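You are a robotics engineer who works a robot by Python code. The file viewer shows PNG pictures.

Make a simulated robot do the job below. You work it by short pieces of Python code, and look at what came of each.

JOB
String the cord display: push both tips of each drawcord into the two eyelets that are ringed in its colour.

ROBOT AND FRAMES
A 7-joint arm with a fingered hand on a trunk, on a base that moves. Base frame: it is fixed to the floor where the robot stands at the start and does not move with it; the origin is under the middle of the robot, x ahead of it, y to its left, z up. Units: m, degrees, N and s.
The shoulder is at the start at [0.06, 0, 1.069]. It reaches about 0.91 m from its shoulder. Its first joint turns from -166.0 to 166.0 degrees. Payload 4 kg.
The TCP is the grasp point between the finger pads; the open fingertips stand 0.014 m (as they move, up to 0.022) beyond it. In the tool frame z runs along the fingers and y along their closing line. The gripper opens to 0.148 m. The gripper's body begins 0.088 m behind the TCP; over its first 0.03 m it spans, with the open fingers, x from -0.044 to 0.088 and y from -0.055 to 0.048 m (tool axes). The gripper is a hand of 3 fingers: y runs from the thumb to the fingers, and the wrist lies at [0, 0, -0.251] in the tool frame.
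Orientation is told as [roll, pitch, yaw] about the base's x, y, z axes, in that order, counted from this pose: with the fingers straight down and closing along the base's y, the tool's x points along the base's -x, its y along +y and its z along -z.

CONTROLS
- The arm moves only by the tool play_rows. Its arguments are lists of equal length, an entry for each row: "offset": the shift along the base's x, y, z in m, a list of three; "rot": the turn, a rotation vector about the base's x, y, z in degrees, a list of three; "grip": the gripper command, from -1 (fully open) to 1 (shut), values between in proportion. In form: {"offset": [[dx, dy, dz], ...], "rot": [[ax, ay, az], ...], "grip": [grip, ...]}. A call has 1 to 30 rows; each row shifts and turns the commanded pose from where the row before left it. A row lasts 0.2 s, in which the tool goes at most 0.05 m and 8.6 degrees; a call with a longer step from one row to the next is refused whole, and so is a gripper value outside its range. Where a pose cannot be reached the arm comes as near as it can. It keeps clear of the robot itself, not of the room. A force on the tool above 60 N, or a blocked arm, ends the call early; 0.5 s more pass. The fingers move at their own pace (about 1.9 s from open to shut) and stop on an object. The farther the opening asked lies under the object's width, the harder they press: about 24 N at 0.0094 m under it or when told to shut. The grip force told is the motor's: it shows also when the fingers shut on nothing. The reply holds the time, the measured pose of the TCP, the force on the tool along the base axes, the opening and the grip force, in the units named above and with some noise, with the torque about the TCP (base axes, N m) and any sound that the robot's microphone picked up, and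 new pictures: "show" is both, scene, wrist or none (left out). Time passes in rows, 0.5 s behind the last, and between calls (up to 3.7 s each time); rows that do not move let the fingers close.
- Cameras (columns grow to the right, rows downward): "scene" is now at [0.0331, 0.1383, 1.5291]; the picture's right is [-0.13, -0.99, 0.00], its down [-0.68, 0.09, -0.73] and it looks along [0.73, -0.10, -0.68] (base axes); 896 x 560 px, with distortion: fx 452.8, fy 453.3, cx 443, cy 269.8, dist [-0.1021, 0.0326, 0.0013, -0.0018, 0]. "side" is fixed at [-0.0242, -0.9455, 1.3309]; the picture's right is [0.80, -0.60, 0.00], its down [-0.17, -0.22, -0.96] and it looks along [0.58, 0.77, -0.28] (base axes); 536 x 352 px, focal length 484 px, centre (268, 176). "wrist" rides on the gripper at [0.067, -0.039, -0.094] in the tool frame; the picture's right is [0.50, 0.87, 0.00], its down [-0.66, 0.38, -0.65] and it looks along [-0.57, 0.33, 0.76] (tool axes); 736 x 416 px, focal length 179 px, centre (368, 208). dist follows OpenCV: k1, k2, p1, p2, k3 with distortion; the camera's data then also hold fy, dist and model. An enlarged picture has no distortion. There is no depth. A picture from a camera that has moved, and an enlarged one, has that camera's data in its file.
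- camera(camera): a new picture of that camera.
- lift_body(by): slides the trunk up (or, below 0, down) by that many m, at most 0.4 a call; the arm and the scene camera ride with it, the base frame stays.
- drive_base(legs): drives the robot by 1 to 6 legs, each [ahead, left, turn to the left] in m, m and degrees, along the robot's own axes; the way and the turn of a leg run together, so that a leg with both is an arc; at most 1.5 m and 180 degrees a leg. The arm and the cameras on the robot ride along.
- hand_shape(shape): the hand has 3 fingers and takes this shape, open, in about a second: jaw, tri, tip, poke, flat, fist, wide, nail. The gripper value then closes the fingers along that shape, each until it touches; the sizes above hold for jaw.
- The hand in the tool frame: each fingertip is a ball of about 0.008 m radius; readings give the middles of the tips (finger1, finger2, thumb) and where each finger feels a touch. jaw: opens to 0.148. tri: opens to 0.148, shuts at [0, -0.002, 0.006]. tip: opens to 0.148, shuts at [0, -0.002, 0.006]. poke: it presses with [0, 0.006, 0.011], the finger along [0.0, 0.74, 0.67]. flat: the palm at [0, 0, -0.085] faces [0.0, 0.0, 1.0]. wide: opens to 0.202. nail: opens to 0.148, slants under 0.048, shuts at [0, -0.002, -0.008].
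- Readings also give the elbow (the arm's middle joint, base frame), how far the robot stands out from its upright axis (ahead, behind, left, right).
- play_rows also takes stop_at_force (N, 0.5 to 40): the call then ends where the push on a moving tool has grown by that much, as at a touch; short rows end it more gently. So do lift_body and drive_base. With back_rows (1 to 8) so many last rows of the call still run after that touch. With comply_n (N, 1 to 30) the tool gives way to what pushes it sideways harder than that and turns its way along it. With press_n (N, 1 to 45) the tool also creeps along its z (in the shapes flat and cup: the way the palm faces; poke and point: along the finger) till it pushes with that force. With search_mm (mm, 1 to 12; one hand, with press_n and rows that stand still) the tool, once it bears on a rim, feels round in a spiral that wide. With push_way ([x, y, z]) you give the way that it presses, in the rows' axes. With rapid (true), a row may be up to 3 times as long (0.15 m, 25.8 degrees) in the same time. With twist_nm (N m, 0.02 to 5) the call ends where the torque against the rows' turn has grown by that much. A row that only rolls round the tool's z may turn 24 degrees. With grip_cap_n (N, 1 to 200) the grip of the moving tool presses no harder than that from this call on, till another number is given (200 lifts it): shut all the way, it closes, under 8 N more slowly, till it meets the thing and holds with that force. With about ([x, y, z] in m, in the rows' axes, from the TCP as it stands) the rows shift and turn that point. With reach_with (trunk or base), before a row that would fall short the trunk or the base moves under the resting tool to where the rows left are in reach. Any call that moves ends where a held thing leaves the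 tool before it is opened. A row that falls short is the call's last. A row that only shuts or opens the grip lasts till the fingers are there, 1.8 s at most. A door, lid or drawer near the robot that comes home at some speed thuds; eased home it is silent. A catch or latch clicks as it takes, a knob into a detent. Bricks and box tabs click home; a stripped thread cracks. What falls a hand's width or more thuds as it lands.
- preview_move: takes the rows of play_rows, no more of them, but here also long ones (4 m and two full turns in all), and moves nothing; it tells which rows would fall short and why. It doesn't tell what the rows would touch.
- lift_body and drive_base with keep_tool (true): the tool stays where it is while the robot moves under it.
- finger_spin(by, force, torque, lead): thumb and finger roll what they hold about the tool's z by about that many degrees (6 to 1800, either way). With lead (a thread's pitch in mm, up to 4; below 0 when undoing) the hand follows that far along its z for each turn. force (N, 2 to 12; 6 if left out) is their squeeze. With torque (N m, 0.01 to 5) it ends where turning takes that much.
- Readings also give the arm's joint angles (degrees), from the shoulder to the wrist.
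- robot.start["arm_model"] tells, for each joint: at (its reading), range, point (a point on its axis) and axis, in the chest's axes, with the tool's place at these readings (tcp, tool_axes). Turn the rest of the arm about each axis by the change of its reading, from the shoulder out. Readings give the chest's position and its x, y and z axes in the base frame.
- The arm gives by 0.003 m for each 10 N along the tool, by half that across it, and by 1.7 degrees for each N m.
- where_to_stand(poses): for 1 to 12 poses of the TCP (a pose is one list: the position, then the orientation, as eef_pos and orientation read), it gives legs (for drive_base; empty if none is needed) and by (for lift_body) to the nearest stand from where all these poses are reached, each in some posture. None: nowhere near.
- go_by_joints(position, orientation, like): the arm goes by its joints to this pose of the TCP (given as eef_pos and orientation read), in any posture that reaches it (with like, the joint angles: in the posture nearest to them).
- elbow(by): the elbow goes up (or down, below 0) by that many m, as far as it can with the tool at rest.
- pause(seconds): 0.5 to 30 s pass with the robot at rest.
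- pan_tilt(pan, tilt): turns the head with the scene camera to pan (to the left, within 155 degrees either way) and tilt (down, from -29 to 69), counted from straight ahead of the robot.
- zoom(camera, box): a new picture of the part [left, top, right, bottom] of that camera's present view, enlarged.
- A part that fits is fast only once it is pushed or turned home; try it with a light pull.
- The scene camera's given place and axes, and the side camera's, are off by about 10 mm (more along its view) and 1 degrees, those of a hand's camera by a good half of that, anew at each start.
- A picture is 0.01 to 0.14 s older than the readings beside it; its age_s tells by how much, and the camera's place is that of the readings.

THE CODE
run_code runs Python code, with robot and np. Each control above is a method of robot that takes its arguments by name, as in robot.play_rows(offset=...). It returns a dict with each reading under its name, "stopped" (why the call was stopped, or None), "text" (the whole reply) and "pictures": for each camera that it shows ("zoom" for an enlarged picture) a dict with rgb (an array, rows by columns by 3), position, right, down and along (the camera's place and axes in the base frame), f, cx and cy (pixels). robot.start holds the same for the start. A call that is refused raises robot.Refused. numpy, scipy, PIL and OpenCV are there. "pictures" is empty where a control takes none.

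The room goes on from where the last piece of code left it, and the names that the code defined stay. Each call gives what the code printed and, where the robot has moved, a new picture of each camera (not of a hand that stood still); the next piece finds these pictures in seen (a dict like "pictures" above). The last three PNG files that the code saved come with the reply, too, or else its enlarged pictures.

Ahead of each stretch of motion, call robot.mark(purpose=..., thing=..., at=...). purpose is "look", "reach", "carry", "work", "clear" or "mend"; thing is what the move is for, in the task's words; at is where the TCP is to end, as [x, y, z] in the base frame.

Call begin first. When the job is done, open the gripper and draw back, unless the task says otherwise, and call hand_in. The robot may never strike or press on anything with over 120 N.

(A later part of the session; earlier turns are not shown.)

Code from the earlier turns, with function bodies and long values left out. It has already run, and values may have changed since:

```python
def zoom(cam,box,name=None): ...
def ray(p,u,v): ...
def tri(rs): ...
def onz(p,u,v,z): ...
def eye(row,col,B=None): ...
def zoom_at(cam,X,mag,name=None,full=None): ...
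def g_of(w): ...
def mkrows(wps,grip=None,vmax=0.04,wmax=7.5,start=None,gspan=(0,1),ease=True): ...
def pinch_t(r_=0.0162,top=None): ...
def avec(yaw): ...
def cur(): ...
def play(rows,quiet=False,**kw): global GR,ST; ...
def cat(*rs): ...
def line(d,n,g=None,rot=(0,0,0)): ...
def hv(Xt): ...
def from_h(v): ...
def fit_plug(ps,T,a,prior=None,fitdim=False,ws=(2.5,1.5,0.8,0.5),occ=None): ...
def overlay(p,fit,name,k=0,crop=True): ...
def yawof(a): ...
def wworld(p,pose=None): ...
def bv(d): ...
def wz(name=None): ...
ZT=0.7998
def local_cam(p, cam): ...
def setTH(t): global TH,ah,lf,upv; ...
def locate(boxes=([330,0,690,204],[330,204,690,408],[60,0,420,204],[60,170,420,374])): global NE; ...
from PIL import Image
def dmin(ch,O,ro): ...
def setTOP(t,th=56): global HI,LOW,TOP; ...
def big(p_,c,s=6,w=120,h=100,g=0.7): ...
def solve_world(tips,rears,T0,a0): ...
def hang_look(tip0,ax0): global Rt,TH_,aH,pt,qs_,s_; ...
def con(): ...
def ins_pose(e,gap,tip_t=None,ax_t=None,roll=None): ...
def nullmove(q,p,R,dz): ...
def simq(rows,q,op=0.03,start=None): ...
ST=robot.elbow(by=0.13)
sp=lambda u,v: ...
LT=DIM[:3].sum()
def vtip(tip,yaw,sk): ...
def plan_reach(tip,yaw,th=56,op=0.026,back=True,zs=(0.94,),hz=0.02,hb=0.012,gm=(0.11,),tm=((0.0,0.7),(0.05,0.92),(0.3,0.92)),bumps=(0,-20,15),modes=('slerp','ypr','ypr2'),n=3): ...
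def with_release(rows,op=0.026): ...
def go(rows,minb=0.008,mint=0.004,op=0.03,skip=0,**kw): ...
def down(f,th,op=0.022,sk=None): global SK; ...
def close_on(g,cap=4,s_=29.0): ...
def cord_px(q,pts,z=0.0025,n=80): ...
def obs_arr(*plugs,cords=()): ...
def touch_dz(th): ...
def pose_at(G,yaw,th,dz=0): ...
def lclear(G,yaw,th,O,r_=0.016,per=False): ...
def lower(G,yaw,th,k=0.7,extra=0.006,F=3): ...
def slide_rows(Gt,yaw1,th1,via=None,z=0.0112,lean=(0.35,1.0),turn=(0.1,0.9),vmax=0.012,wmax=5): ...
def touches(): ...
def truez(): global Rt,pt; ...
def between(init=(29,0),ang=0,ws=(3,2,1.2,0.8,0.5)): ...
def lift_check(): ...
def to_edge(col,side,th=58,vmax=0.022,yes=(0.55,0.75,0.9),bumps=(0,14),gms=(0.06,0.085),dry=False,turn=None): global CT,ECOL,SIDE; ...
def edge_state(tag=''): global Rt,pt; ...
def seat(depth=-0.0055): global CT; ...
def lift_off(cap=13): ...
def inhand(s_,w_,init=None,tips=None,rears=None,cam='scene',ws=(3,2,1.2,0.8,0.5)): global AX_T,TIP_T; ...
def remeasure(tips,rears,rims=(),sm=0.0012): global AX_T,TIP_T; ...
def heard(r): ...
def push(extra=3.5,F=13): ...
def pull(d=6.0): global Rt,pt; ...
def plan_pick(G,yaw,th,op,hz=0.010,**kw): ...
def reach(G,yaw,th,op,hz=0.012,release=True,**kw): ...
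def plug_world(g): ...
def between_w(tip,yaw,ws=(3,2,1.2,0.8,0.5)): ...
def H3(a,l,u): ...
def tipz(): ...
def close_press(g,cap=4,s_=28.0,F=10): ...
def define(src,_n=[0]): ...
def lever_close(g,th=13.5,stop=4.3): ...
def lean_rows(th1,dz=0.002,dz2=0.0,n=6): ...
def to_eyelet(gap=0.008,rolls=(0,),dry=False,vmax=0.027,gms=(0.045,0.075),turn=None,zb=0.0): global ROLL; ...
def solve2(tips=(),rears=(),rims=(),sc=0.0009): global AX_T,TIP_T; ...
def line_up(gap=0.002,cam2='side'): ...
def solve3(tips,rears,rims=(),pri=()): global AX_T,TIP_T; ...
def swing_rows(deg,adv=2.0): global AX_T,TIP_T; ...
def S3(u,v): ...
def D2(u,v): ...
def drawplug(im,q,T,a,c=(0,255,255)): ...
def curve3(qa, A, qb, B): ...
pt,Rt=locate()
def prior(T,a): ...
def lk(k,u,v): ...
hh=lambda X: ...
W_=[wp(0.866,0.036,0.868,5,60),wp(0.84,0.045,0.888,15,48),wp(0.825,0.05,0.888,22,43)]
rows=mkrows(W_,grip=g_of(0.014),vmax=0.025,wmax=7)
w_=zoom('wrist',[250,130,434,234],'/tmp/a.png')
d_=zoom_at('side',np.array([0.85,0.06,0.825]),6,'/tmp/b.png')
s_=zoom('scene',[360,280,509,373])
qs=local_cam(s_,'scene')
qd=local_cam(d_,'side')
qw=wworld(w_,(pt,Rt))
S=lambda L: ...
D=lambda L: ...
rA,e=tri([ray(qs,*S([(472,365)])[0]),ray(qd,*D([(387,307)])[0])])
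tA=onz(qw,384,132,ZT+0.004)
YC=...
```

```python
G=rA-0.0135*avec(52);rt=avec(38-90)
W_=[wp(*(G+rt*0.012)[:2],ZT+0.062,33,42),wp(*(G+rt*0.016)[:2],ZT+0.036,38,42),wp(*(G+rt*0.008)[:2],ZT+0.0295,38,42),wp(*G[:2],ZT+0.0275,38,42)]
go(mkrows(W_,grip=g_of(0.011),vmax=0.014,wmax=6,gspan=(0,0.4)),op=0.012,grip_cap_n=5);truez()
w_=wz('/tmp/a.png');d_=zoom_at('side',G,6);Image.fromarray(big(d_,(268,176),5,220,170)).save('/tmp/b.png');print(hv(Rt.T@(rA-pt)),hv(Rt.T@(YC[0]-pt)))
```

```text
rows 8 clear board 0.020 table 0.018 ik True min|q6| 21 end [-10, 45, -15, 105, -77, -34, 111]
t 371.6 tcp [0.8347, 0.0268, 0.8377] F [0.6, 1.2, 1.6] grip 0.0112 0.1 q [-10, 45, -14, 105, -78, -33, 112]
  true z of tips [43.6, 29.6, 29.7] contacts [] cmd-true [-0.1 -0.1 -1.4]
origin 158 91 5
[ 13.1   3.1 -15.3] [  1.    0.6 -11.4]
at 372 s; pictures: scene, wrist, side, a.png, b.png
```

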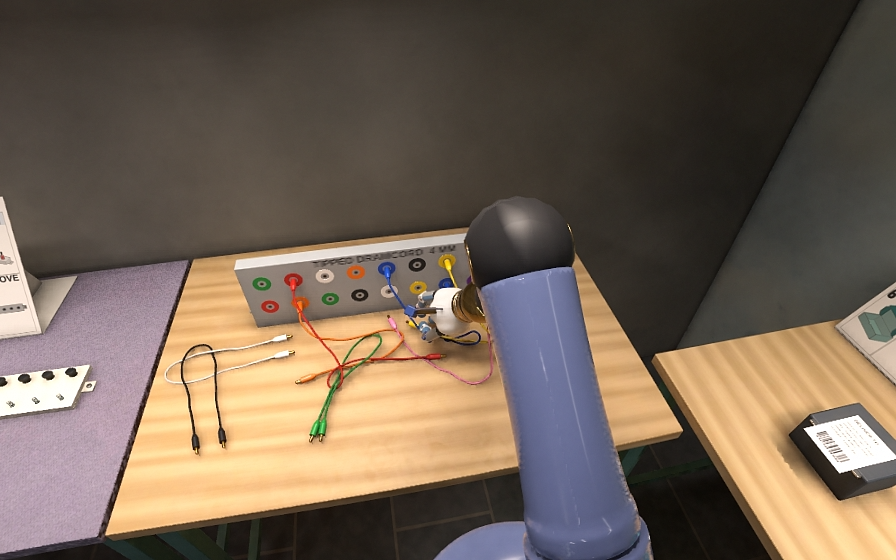

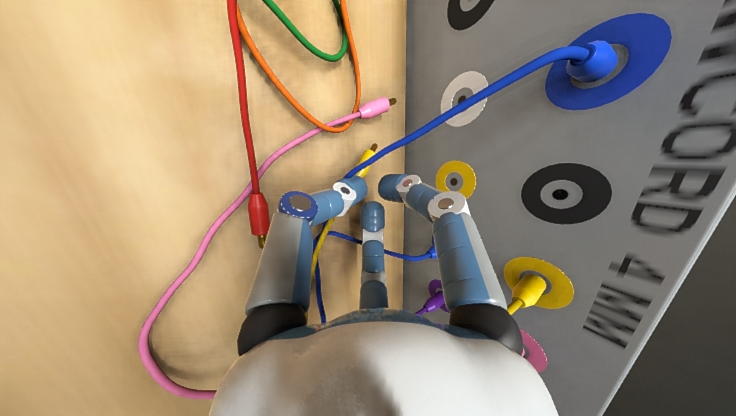

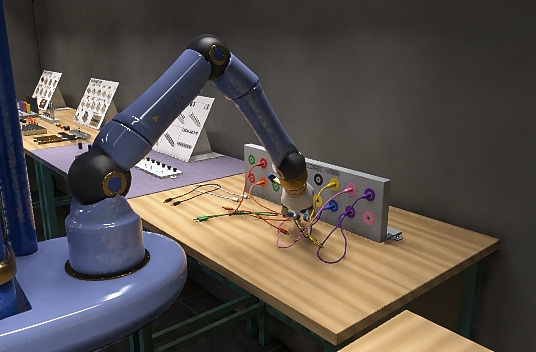

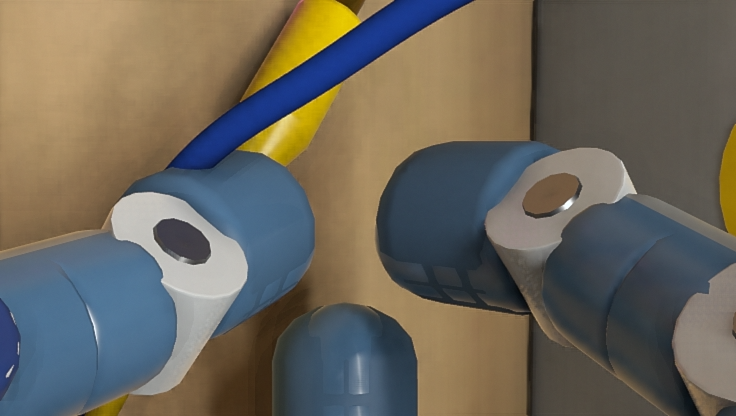

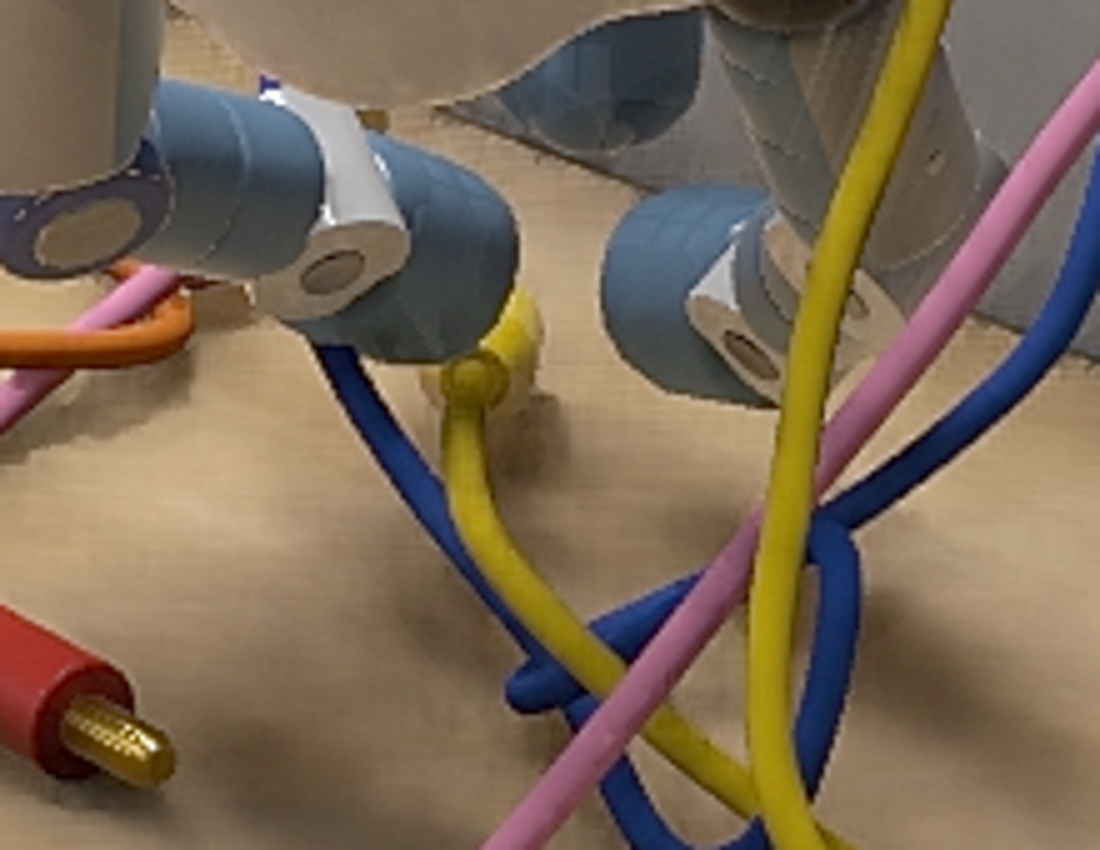

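```python
qd=local_cam(d_,'side');w2=zoom('wrist',[305,135,428,205]);qw=wworld(w2,(pt,Rt));D=lambda L:[(158+u/5,91+v/5) for u,v in L]
ro,rd=ray(qd,*D([(473,380)])[0]);r0=ro+rd*((rA-ro)@rd)
def prior(T,a):return list(np.cross(T-a*LT-ro,rd)/0.0004)+[((T-a*0.0123)[2]-ZT-0.006)/0.001]
a0=avec(50)+[0,0,-0.17];a0/=np.linalg.norm(a0)
f=fit_plug([qw],r0+a0*LT,a0,prior=prior,ws=(4,3,2,1.2,0.8,0.5));overlay(qw,f,'/tmp/a.png');rA=f['T']-LT*f['a'];print(rA,(rA[2]-ZT)*1000,yawof(f['a']),f['a'],hv(Rt.T@(rA-pt)),f['n'],f['inl'])
o2,d2=ray(qd,*D([(462,440)])[0]);P=rA-f['a']*0.011;P2=o2+d2*((P-o2)@d2);print(hv(Rt.T@(P-pt)),hv(Rt.T@(P2-pt)))
```

```text
[0.8384 0.0415 0.811 ] 11.198786830726393 47.63188793041227 [ 0.6605  0.7242 -0.1983] [ 14.    9.3 -17.7] 92 79
[  3.3   7.6 -15.6] [  1.6   8.4 -19.4]
at 372 s; pictures: a.png
```

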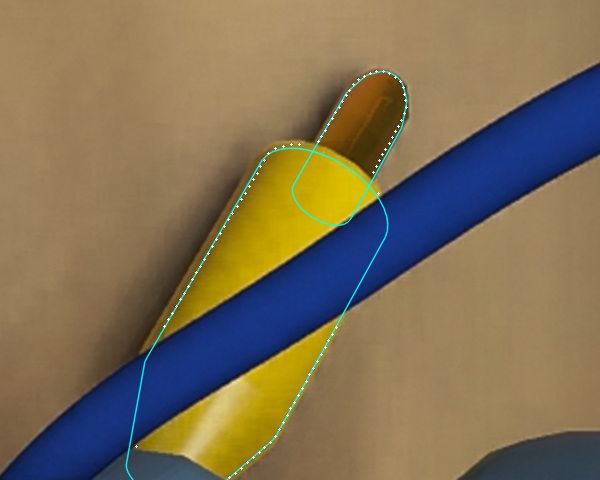

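```python
play(cat(line(H3(0,7,-4),2,g_of(0.016)),line(H3(1,1,-13),3,g_of(0.016))),grip_cap_n=5);truez()
w2=zoom('wrist',[305,145,428,215],'/tmp/a.png');d_=zoom_at('side',G,6);Image.fromarray(big(d_,(268,196),5,220,170)).save('/tmp/b.png')
```

```text
t 373.3 tcp [0.8311, 0.0355, 0.8207] F [2.3, 0.6, 3.7] grip 0.016 0.0 q [-10, 47, -13, 106, -73, -33, 107]
  true z of tips [27.4, 11.3, 11.4] contacts [] cmd-true [-0.2 -1.1 -0.6]
origin 158 111 5
at 373 s; pictures: scene, wrist, side, a.png, b.png
```

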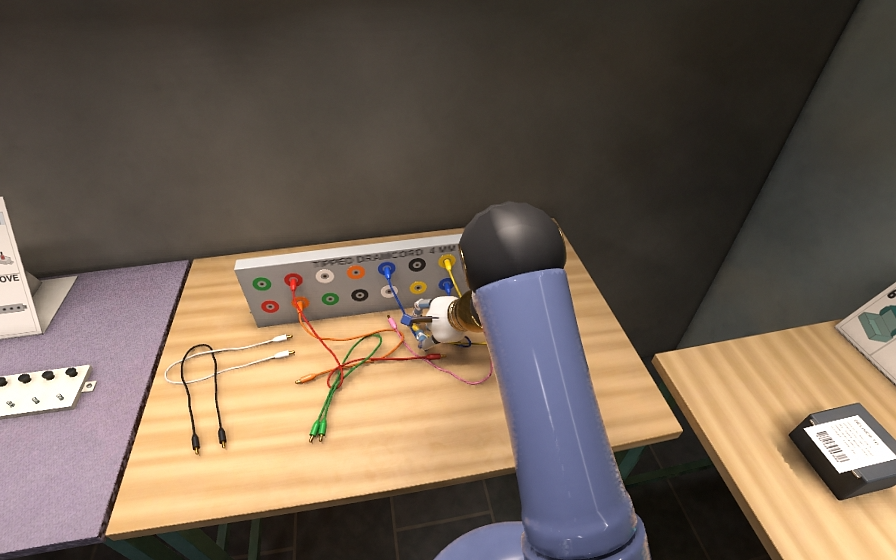

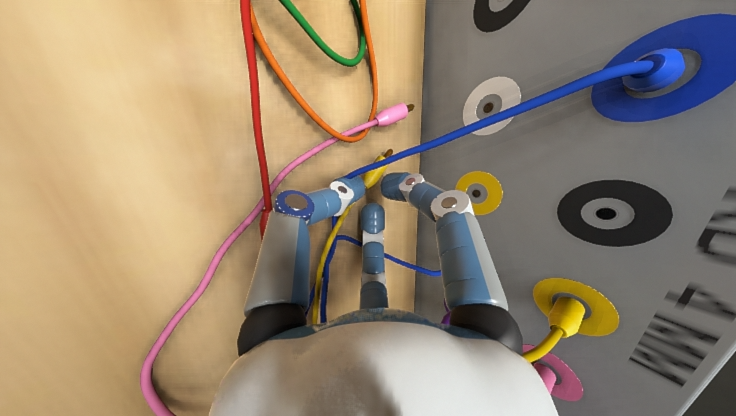

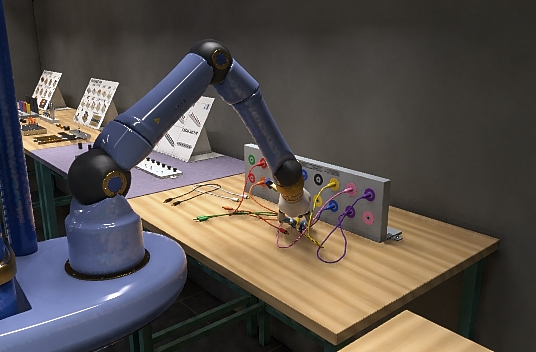

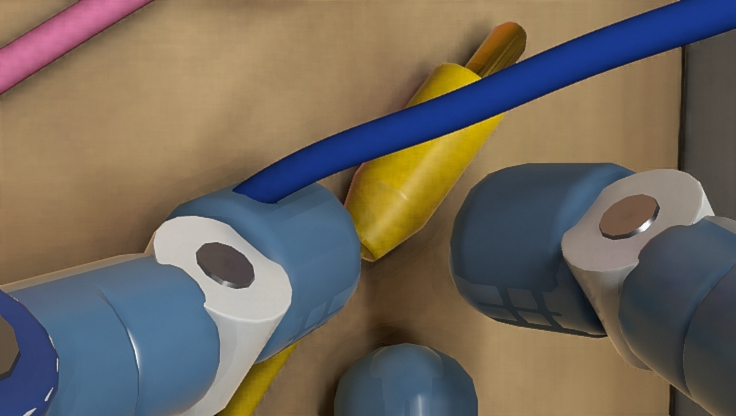

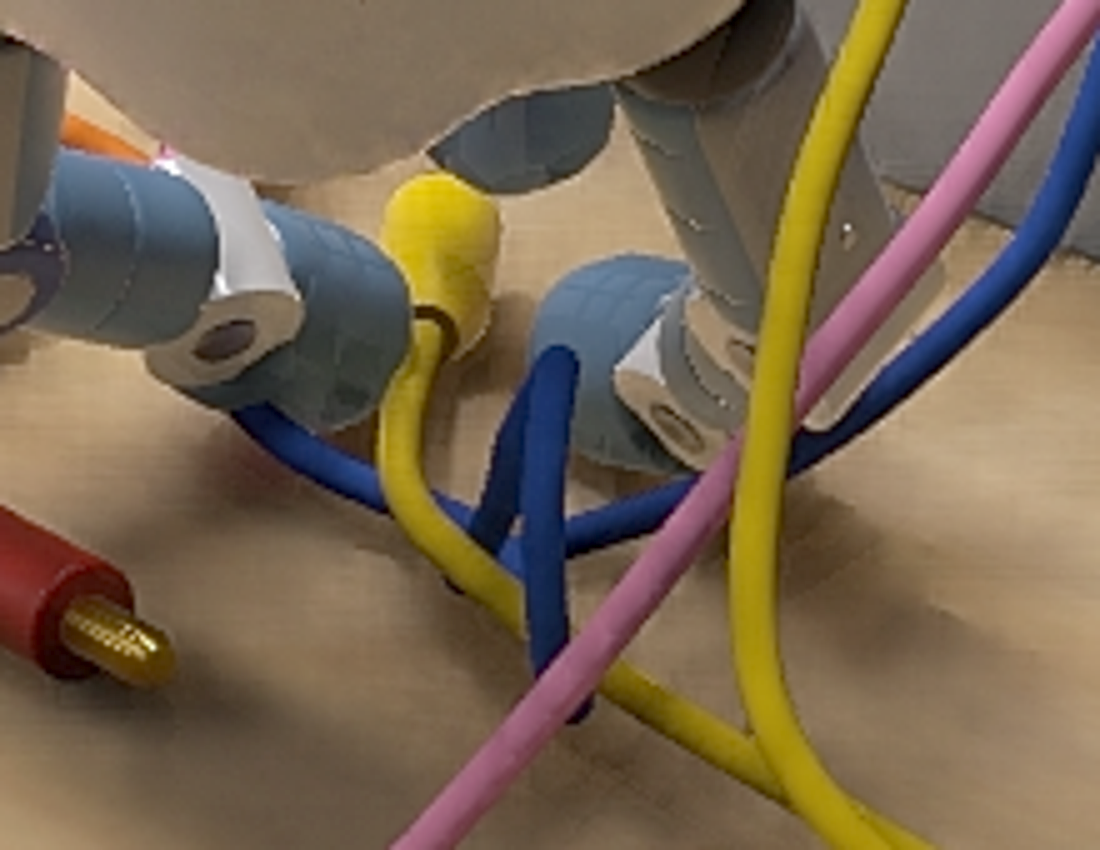

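```python
qd=local_cam(d_,'side');qw=wworld(w2,(pt,Rt));D=lambda L:[(158+u/5,111+v/5) for u,v in L]
rA,e=tri([ray(qw,358,245),ray(qd,*D([(430,335)])[0])]);print(rA,(rA[2]-ZT)*1000,e,hv(Rt.T@(rA-pt)))
c=curve3(qw,[(272,365),(238,410)],qd,D([(430,335),(410,390),(398,440),(415,500),(470,565)]));print([hv(Rt.T@(x-pt)) for x in c]);con()
Image.fromarray(np.zeros((8,8,3),'uint8')).save('/tmp/a.png')
```

```text
[0.8346 0.044  0.805 ] 5.231569697025984 [np.float64(7.167537301285981e-05), np.float64(7.167537301298237e-05)] [10.7  4.9 -5.8]
   (272, 365) [0.8196 0.0297 0.8067] h 6.9 e 0.0
   (238, 410) [0.8143 0.0244 0.8067] h 6.9 e 0.0
[array([-10. ,   3. ,  -4.2]), array([-17.4,   2.1,  -4.2])]
  centres [[18.5, -0.2, 16.4], [0.7, -14.0, 0.3], [0.5, 13.9, 0.3]] contacts []
at 373 s; pictures: a.png
```

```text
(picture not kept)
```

```python
play(cat(line(H3(-4,2,-2.2),1,g_of(0.0105)),line(H3(0,1,-2.3),1,g_of(0.005)),line(H3(0,0,-0.8),1,g_of(0.001)),line([0,0,0],1,g_of(0.001))),grip_cap_n=8);con();truez()
play(cat(line(H3(-1,-1,3),1),line(H3(-5,-5,14),2)));con();w_=zoom('wrist',[305,145,428,215],'/tmp/a.png');d_=zoom_at('side',G,6);Image.fromarray(big(d_,(268,176),4,260,200)).save('/tmp/b.png')
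```

```text
t 374.7 tcp [0.8259, 0.0338, 0.8163] F [0.8, 0.3, 1.9] grip 0.0102 7.7 q [-10, 47, -14, 107, -71, -34, 105]
  centres [[9.0, 0.9, 12.4], [2.0, -7.0, 4.5], [0.9, 7.1, 4.7]] contacts []
  true z of tips [19.3, 11.4, 11.7] contacts [] cmd-true [-1.  -0.2 -1.7]
t 375.8 tcp [0.8248, 0.0263, 0.8324] F [0.8, -0.1, 0.1] grip 0.0081 6.9 q [-9, 45, -14, 108, -75, -34, 108]
  centres [[9.4, -0.0, 10.8], [1.5, -7.0, 3.7], [1.7, 7.9, 4.3]] contacts []
origin 138 76 4
at 376 s; pictures: scene, wrist, side, a.png, b.png
```

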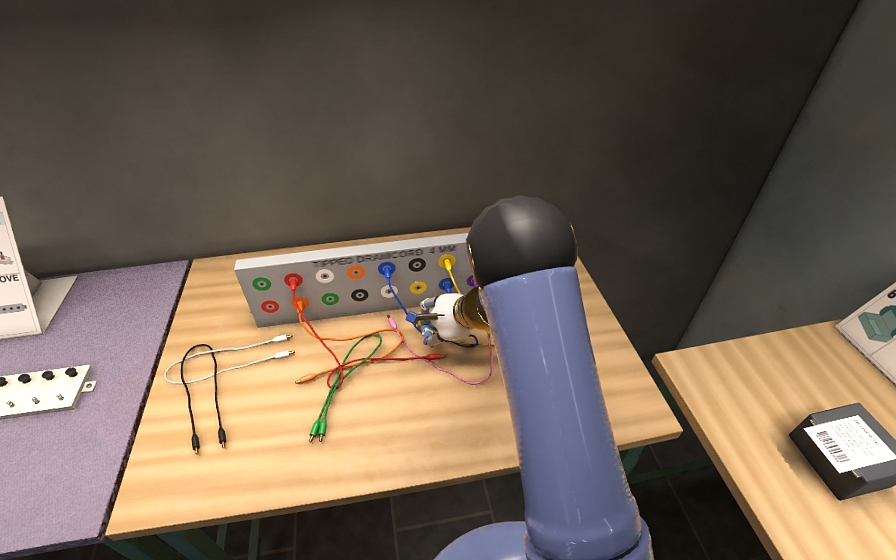

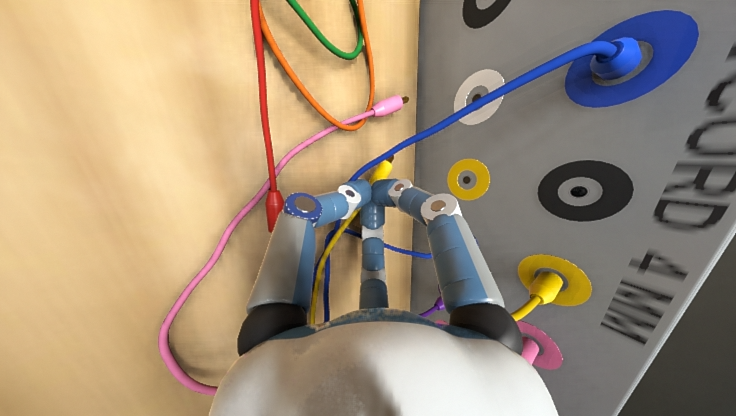

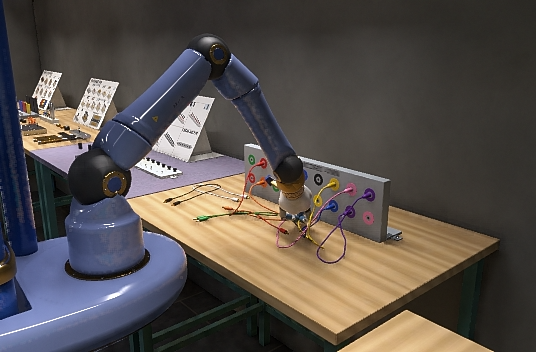

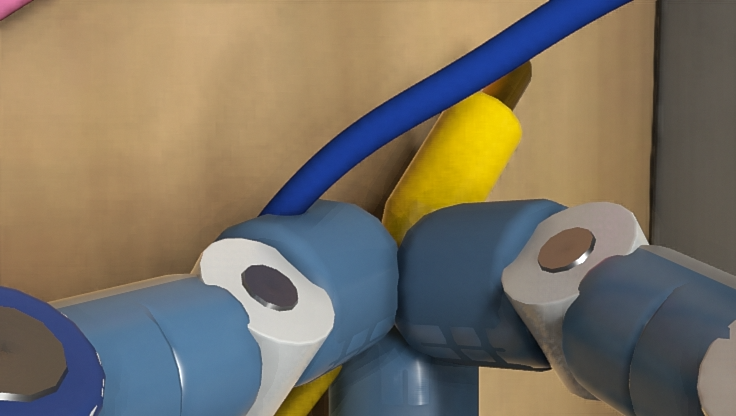

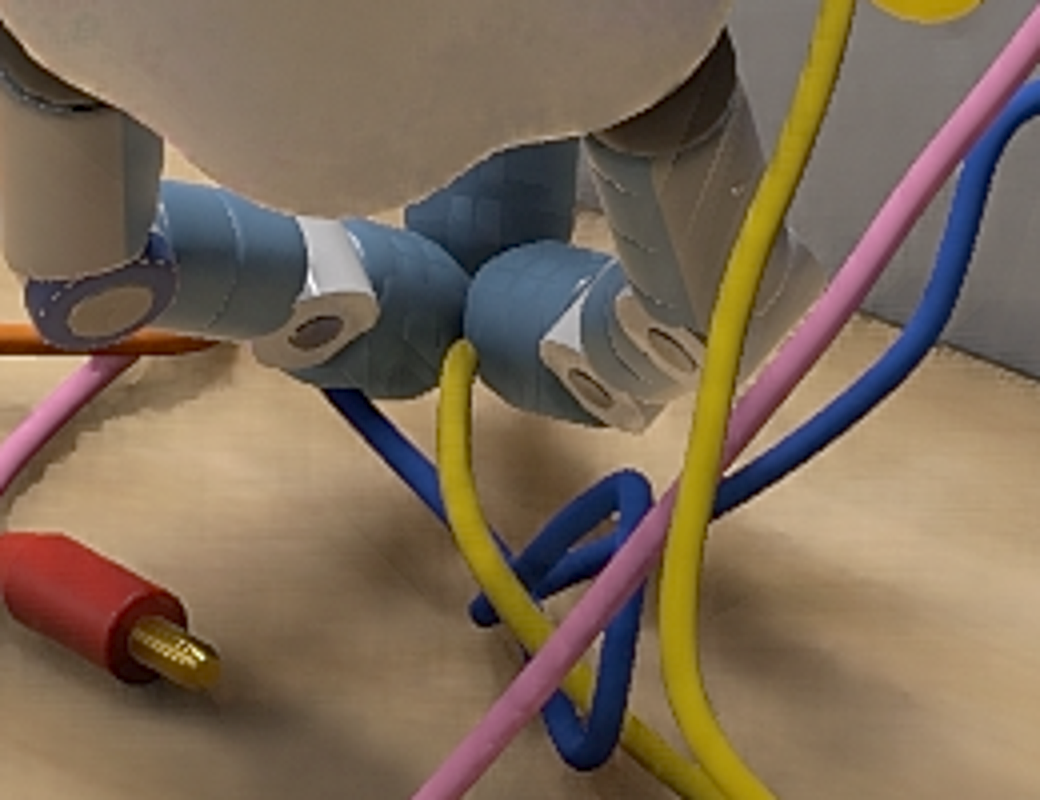

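```python
play(cat(line(H3(0,-8,-2),1),line(H3(0,-3,-7),2),line(H3(0,0,-2),1,g_of(0.0105))),grip_cap_n=8);truez()
w2=zoom('wrist',[305,145,428,215],'/tmp/a.png');d_=zoom_at('side',G,6);Image.fromarray(big(d_,(268,196),5,220,170)).save('/tmp/b.png');con()
```

```text
t 377.4 tcp [0.8302, 0.0165, 0.8227] F [1.0, 0.1, 1.3] grip 0.011 0.0 q [-8, 47, -14, 106, -75, -34, 108]
  true z of tips [26.8, 15.2, 14.7] contacts [] cmd-true [ 0.3 -0.4 -2.1]
origin 158 111 5
  centres [[14.4, -0.4, 13.6], [1.6, -10.0, 2.0], [1.2, 10.5, 1.4]] contacts []
at 378 s; pictures: scene, wrist, side, a.png, b.png
```

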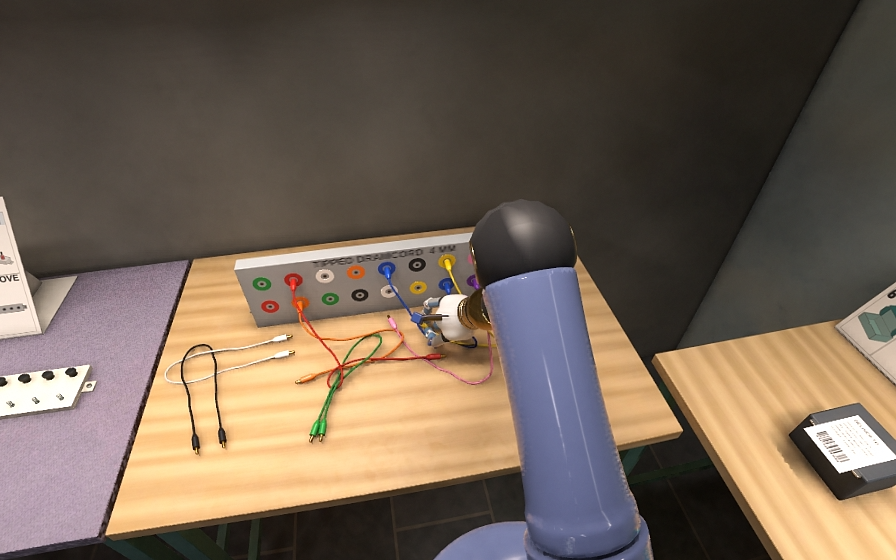

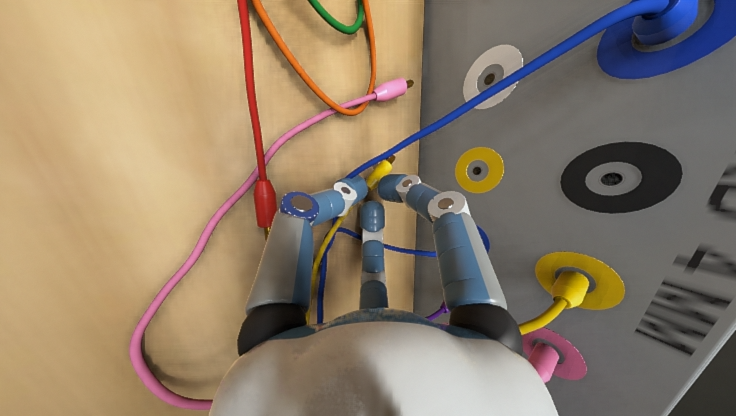

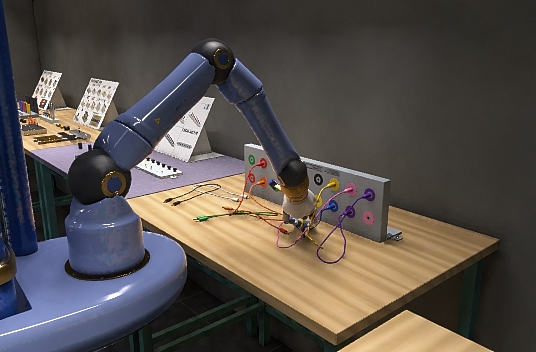

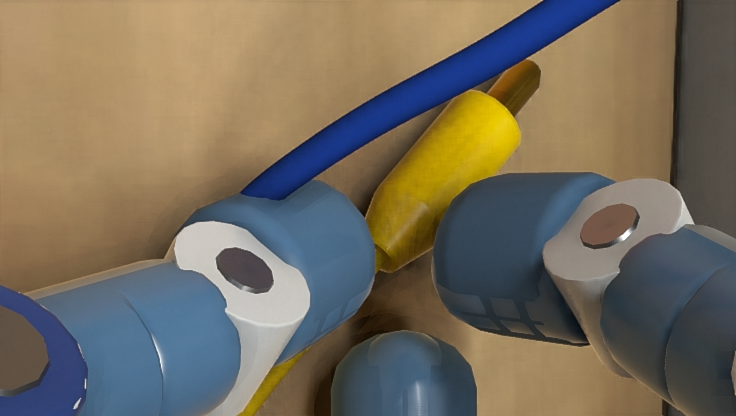

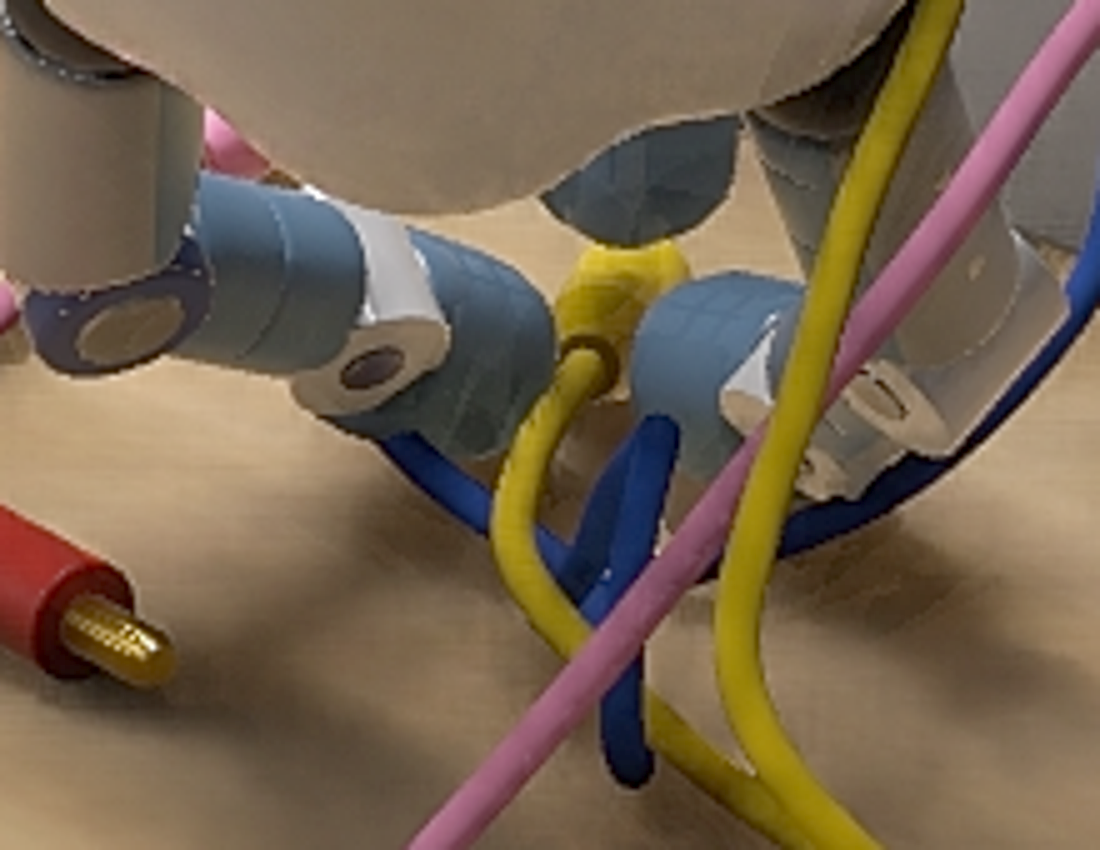

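```python
qd=local_cam(d_,'side');qw=wworld(w2,(pt,Rt));D=lambda L:[(158+u/5,111+v/5) for u,v in L]
rA,e=tri([ray(qw,378,253),ray(qd,*D([(587,367)])[0])]);print(rA,(rA[2]-ZT)*1000,e,hv(Rt.T@(rA-pt)))
c=curve3(qw,[(283,372),(252,408)],qd,D([(587,367),(545,425),(520,480),(515,540),(545,610)]));print([hv(Rt.T@(x-pt)) for x in c])
Image.fromarray(np.zeros((8,8,3),'uint8')).save('/tmp/a.png')
```

```text
[0.8381 0.0247 0.8071] 7.328207577147361 [np.float64(9.596511900862527e-05), np.float64(9.596511900868163e-05)] [12.4  1.8 -5.9]
   (283, 372) [0.8208 0.0109 0.81  ] h 10.2 e 0.0
   (252, 408) [0.8159 0.0068 0.8102] h 10.4 e 0.0
[array([-9.8,  1.7, -3. ]), array([-16.1,   1.5,  -2.9])]
at 378 s; pictures: a.png
```

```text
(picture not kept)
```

```python
play(cat(line(H3(-4,1.8,-4.5),1,g_of(0.0105)),line(H3(0,0,-2.3),1,g_of(0.005)),line(H3(0,0,-2.0),1,g_of(0.001)),line([0,0,0],1,g_of(0.001))),grip_cap_n=11);con();truez()
d_=zoom_at('side',G,6);Image.fromarray(big(d_,(268,196),5,220,170)).save('/tmp/b.png')
robot.mark(purpose='carry',thing='yellow drawcord tip',at=(cur()[0]+[0,0,0.03]).tolist())
play(cat(line(H3(-1,0,4),1),line(H3(-4,0,22),2)));con();pt,Rt=locate();w_=zoom('wrist',[320,145,443,215],'/tmp/a.png');d_=zoom_at('side',pt+Rt@pinch_t(),6);Image.fromarray(big(d_,(268,176),4,260,200)).save('/tmp/c.png')
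```

```text
t 378.9 tcp [0.8276, 0.0156, 0.8151] F [0.8, 0.6, 5.0] grip 0.0083 10.9 q [-8, 48, -14, 106, -73, -35, 105]
  centres [[9.6, 0.4, 12.1], [2.0, -7.8, 3.7], [2.1, 5.6, 5.3]] contacts []
  true z of tips [17.6, 9.1, 10.7] contacts [] cmd-true [-0.6 -0.9 -3.1]
origin 158 111 5
t 380.0 tcp [0.8233, 0.0118, 0.8393] F [-1.1, -0.5, -0.3] grip 0.0073 5.1 q [-8, 44, -14, 108, -77, -34, 109]
  centres [[9.9, -0.9, 11.3], [3.4, -7.0, 3.0], [2.7, 6.9, 3.9]] contacts []
origin 138 76 4
at 380 s; pictures: scene, wrist, side, b.png, a.png, c.png
```

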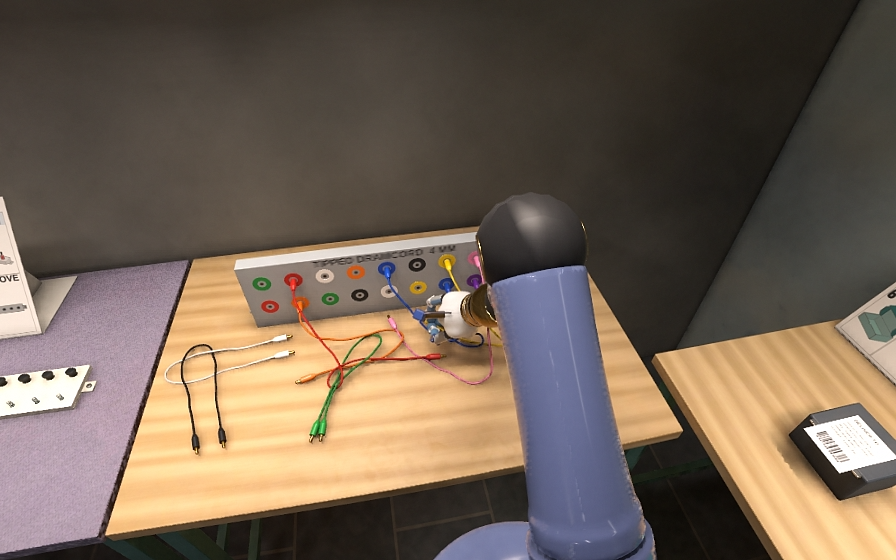

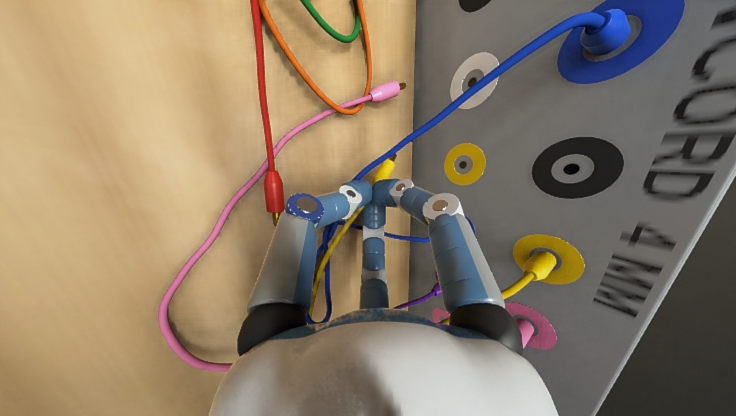

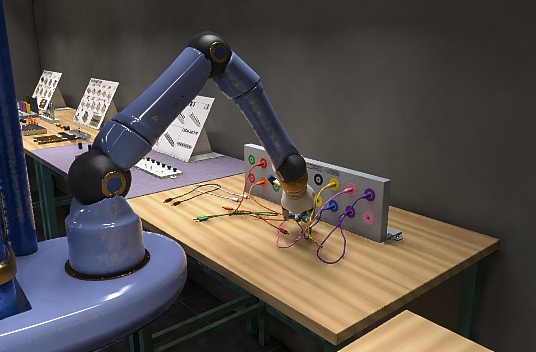

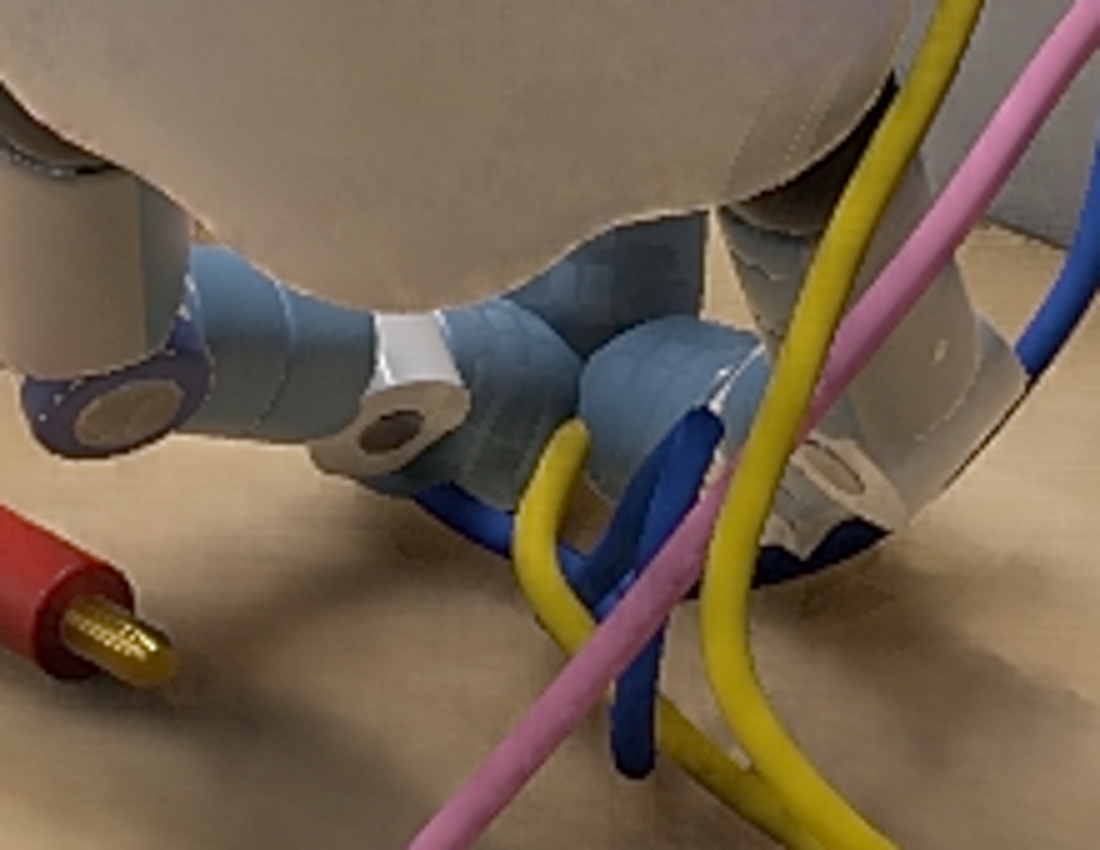

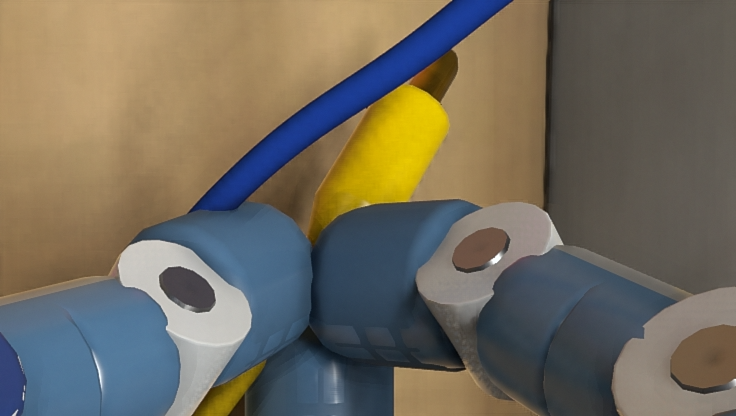

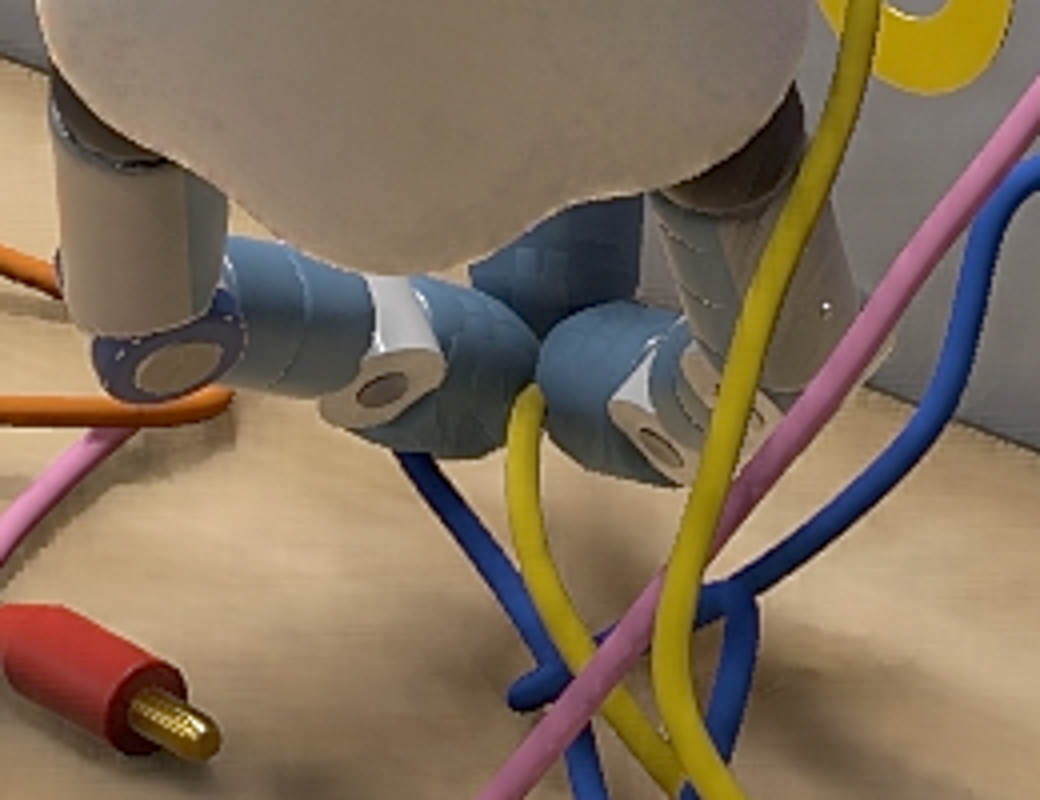

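```python
TIP_T=pinch_t()+from_h([54,-0.5,-8])/1000;AX_T=from_h([1,0,-0.17]);AX_T/=np.linalg.norm(AX_T);WB=[325,138,448,208]
W_=[wp(0.826,0.018,0.852,24,46),wp(0.834,0.03,0.862,10,50)];rows=carry_by(W_,dry=True);carry_by(W_,grip_cap_n=11)
```

```text
rows 6 board 0.042 table 0.028 ik True q6 27 margin 30 step 15 [-36.  44. -28. 116.  -7. -27.  88.]
  tip gap [39 34 28 22 16 12]
  rows 6 clear board 0.042 table 0.028 ik True min|q6| 27 end [-36, 44, -28, 116, -7, -27, 88]
t 381.9 tcp [0.8404, 0.0353, 0.8689] F [1.1, -0.5, 0.4] grip 0.0051 5.3 q [-36, 44, -29, 116, -8, -27, 90]
  centres [[9.3, -0.7, 10.3], [3.4, -7.0, 3.0], [2.7, 6.9, 3.9]] contacts []
  pose fix [ 0.5  0.8  0.4  1.   2.5 -6.1] max res 4.1
hole - tip [12.2  1.1 -0.5] axis [ 1.     -0.0012 -0.0062] cmd-true [ 0.1  1.1 -0.8]
at 382 s; pictures: scene, wrist, side, a.png
```

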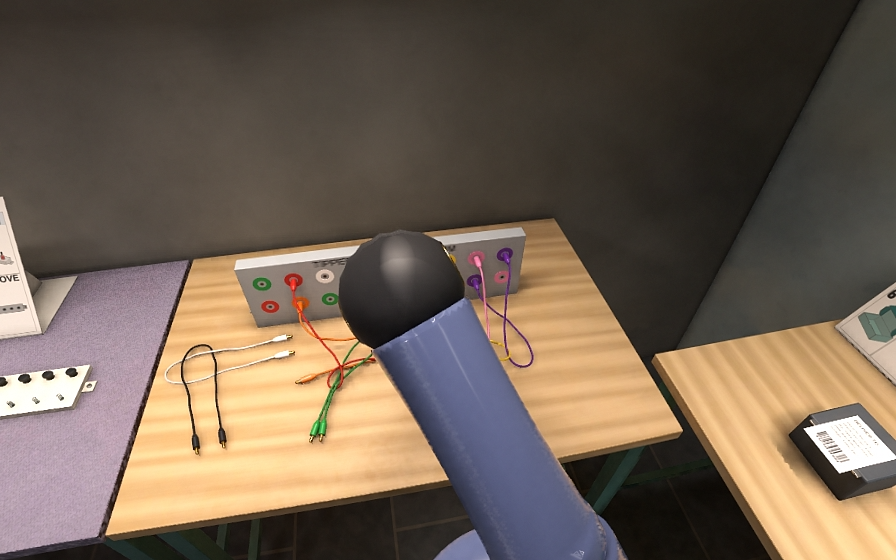

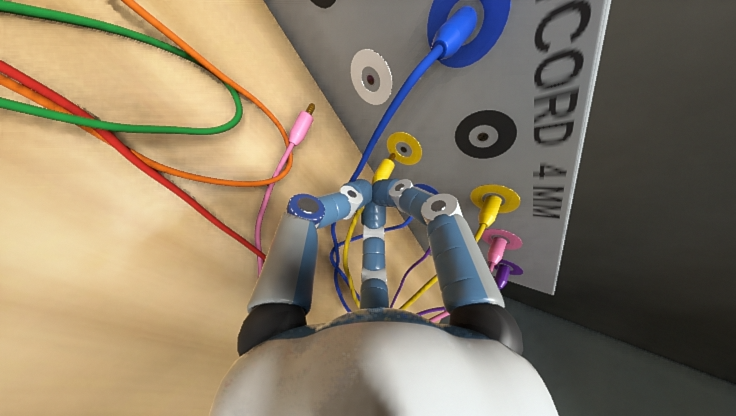

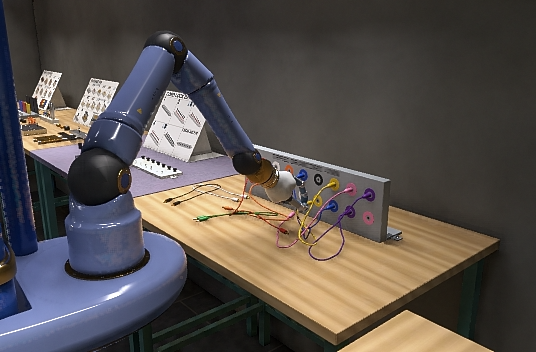

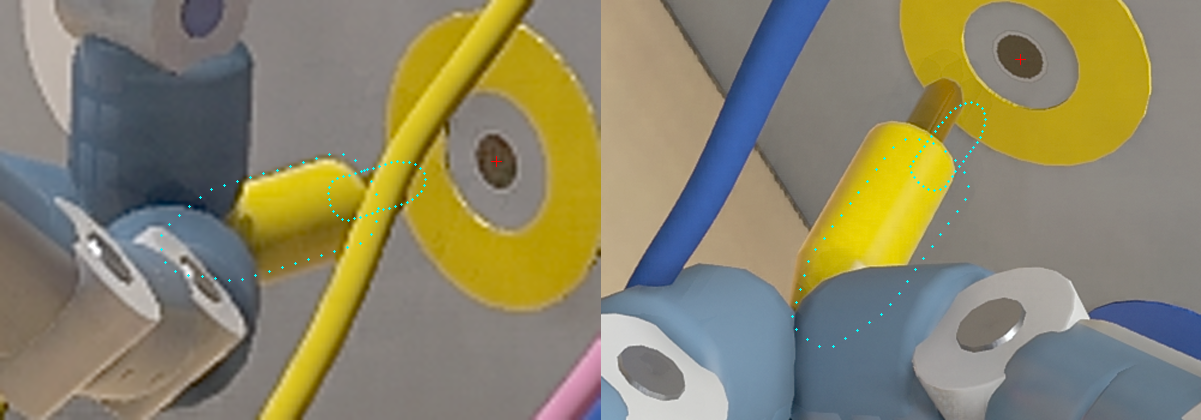

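```python
F_,e=tri([lk(0,343,203),lk(1,918,152)]);ft=np.array(ST['fingertips']);m=pt+Rt@((ft[1]+ft[2])/2+from_h([0,0,-1.5])/1000);a0=(F_-m)/np.linalg.norm(F_-m);print(e,bv(a0)/1000,hv(Rt.T@(F_-pt)))
TIP_T,AX_T=Rt.T@(F_+a0*0.0123-pt),Rt.T@a0;refit(ws=(1.5,1,0.7,0.5))
```

```text
[np.float64(7.706943777861154e-05), np.float64(7.706943777842636e-05)] [ 0.9965 -0.0414 -0.0728] [43.5  1.6 -7.7]
  hole-tip [11.5  4.5  1.8] axis [ 0.9953 -0.0825 -0.0502] in hand [ 54.3   2.9 -10.4] [16.  -0.3 -2.1] 169 131
at 382 s; pictures: a.png
```

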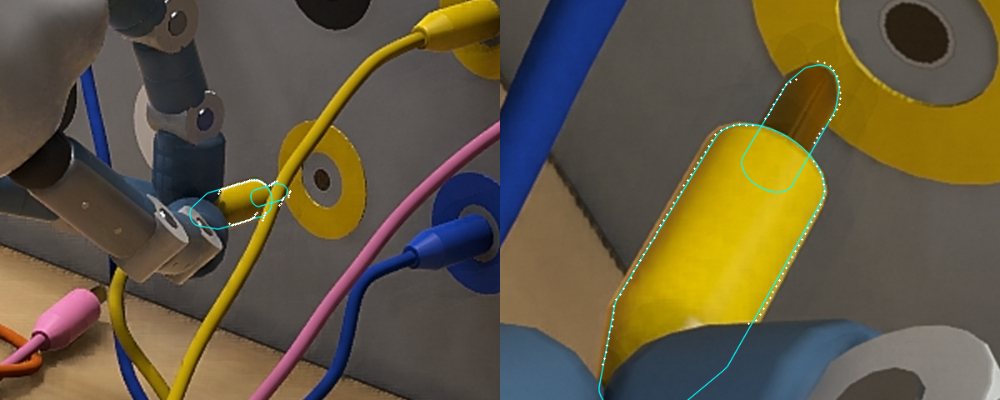

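```python
line_up(0.002);refit(name='/tmp/b.png',ws=(1.5,1,0.7,0.5))
```

```text
t 383.3 tcp [0.8497, 0.037, 0.868] F [-0.2, 0.4, -0.2] grip 0.0044 4.7 q [-41, 47, -32, 115, 1, -28, 90]
  centres [[9.8, -0.1, 11.8], [3.4, -7.0, 3.0], [1.9, 7.2, 3.8]] contacts []
hole - tip [1.8 0.9 0.4] axis [ 1.     -0.0068  0.0037] cmd-true [-0.   1.6 -0.2]
  hole-tip [2.7 1.6 0.4] axis [ 0.9997 -0.0232 -0.004 ] in hand [ 53.4   3.5 -10.3] [15.2 -0.4 -1.7] 158 103
at 383 s; pictures: scene, wrist, side, a.png, b.png
```

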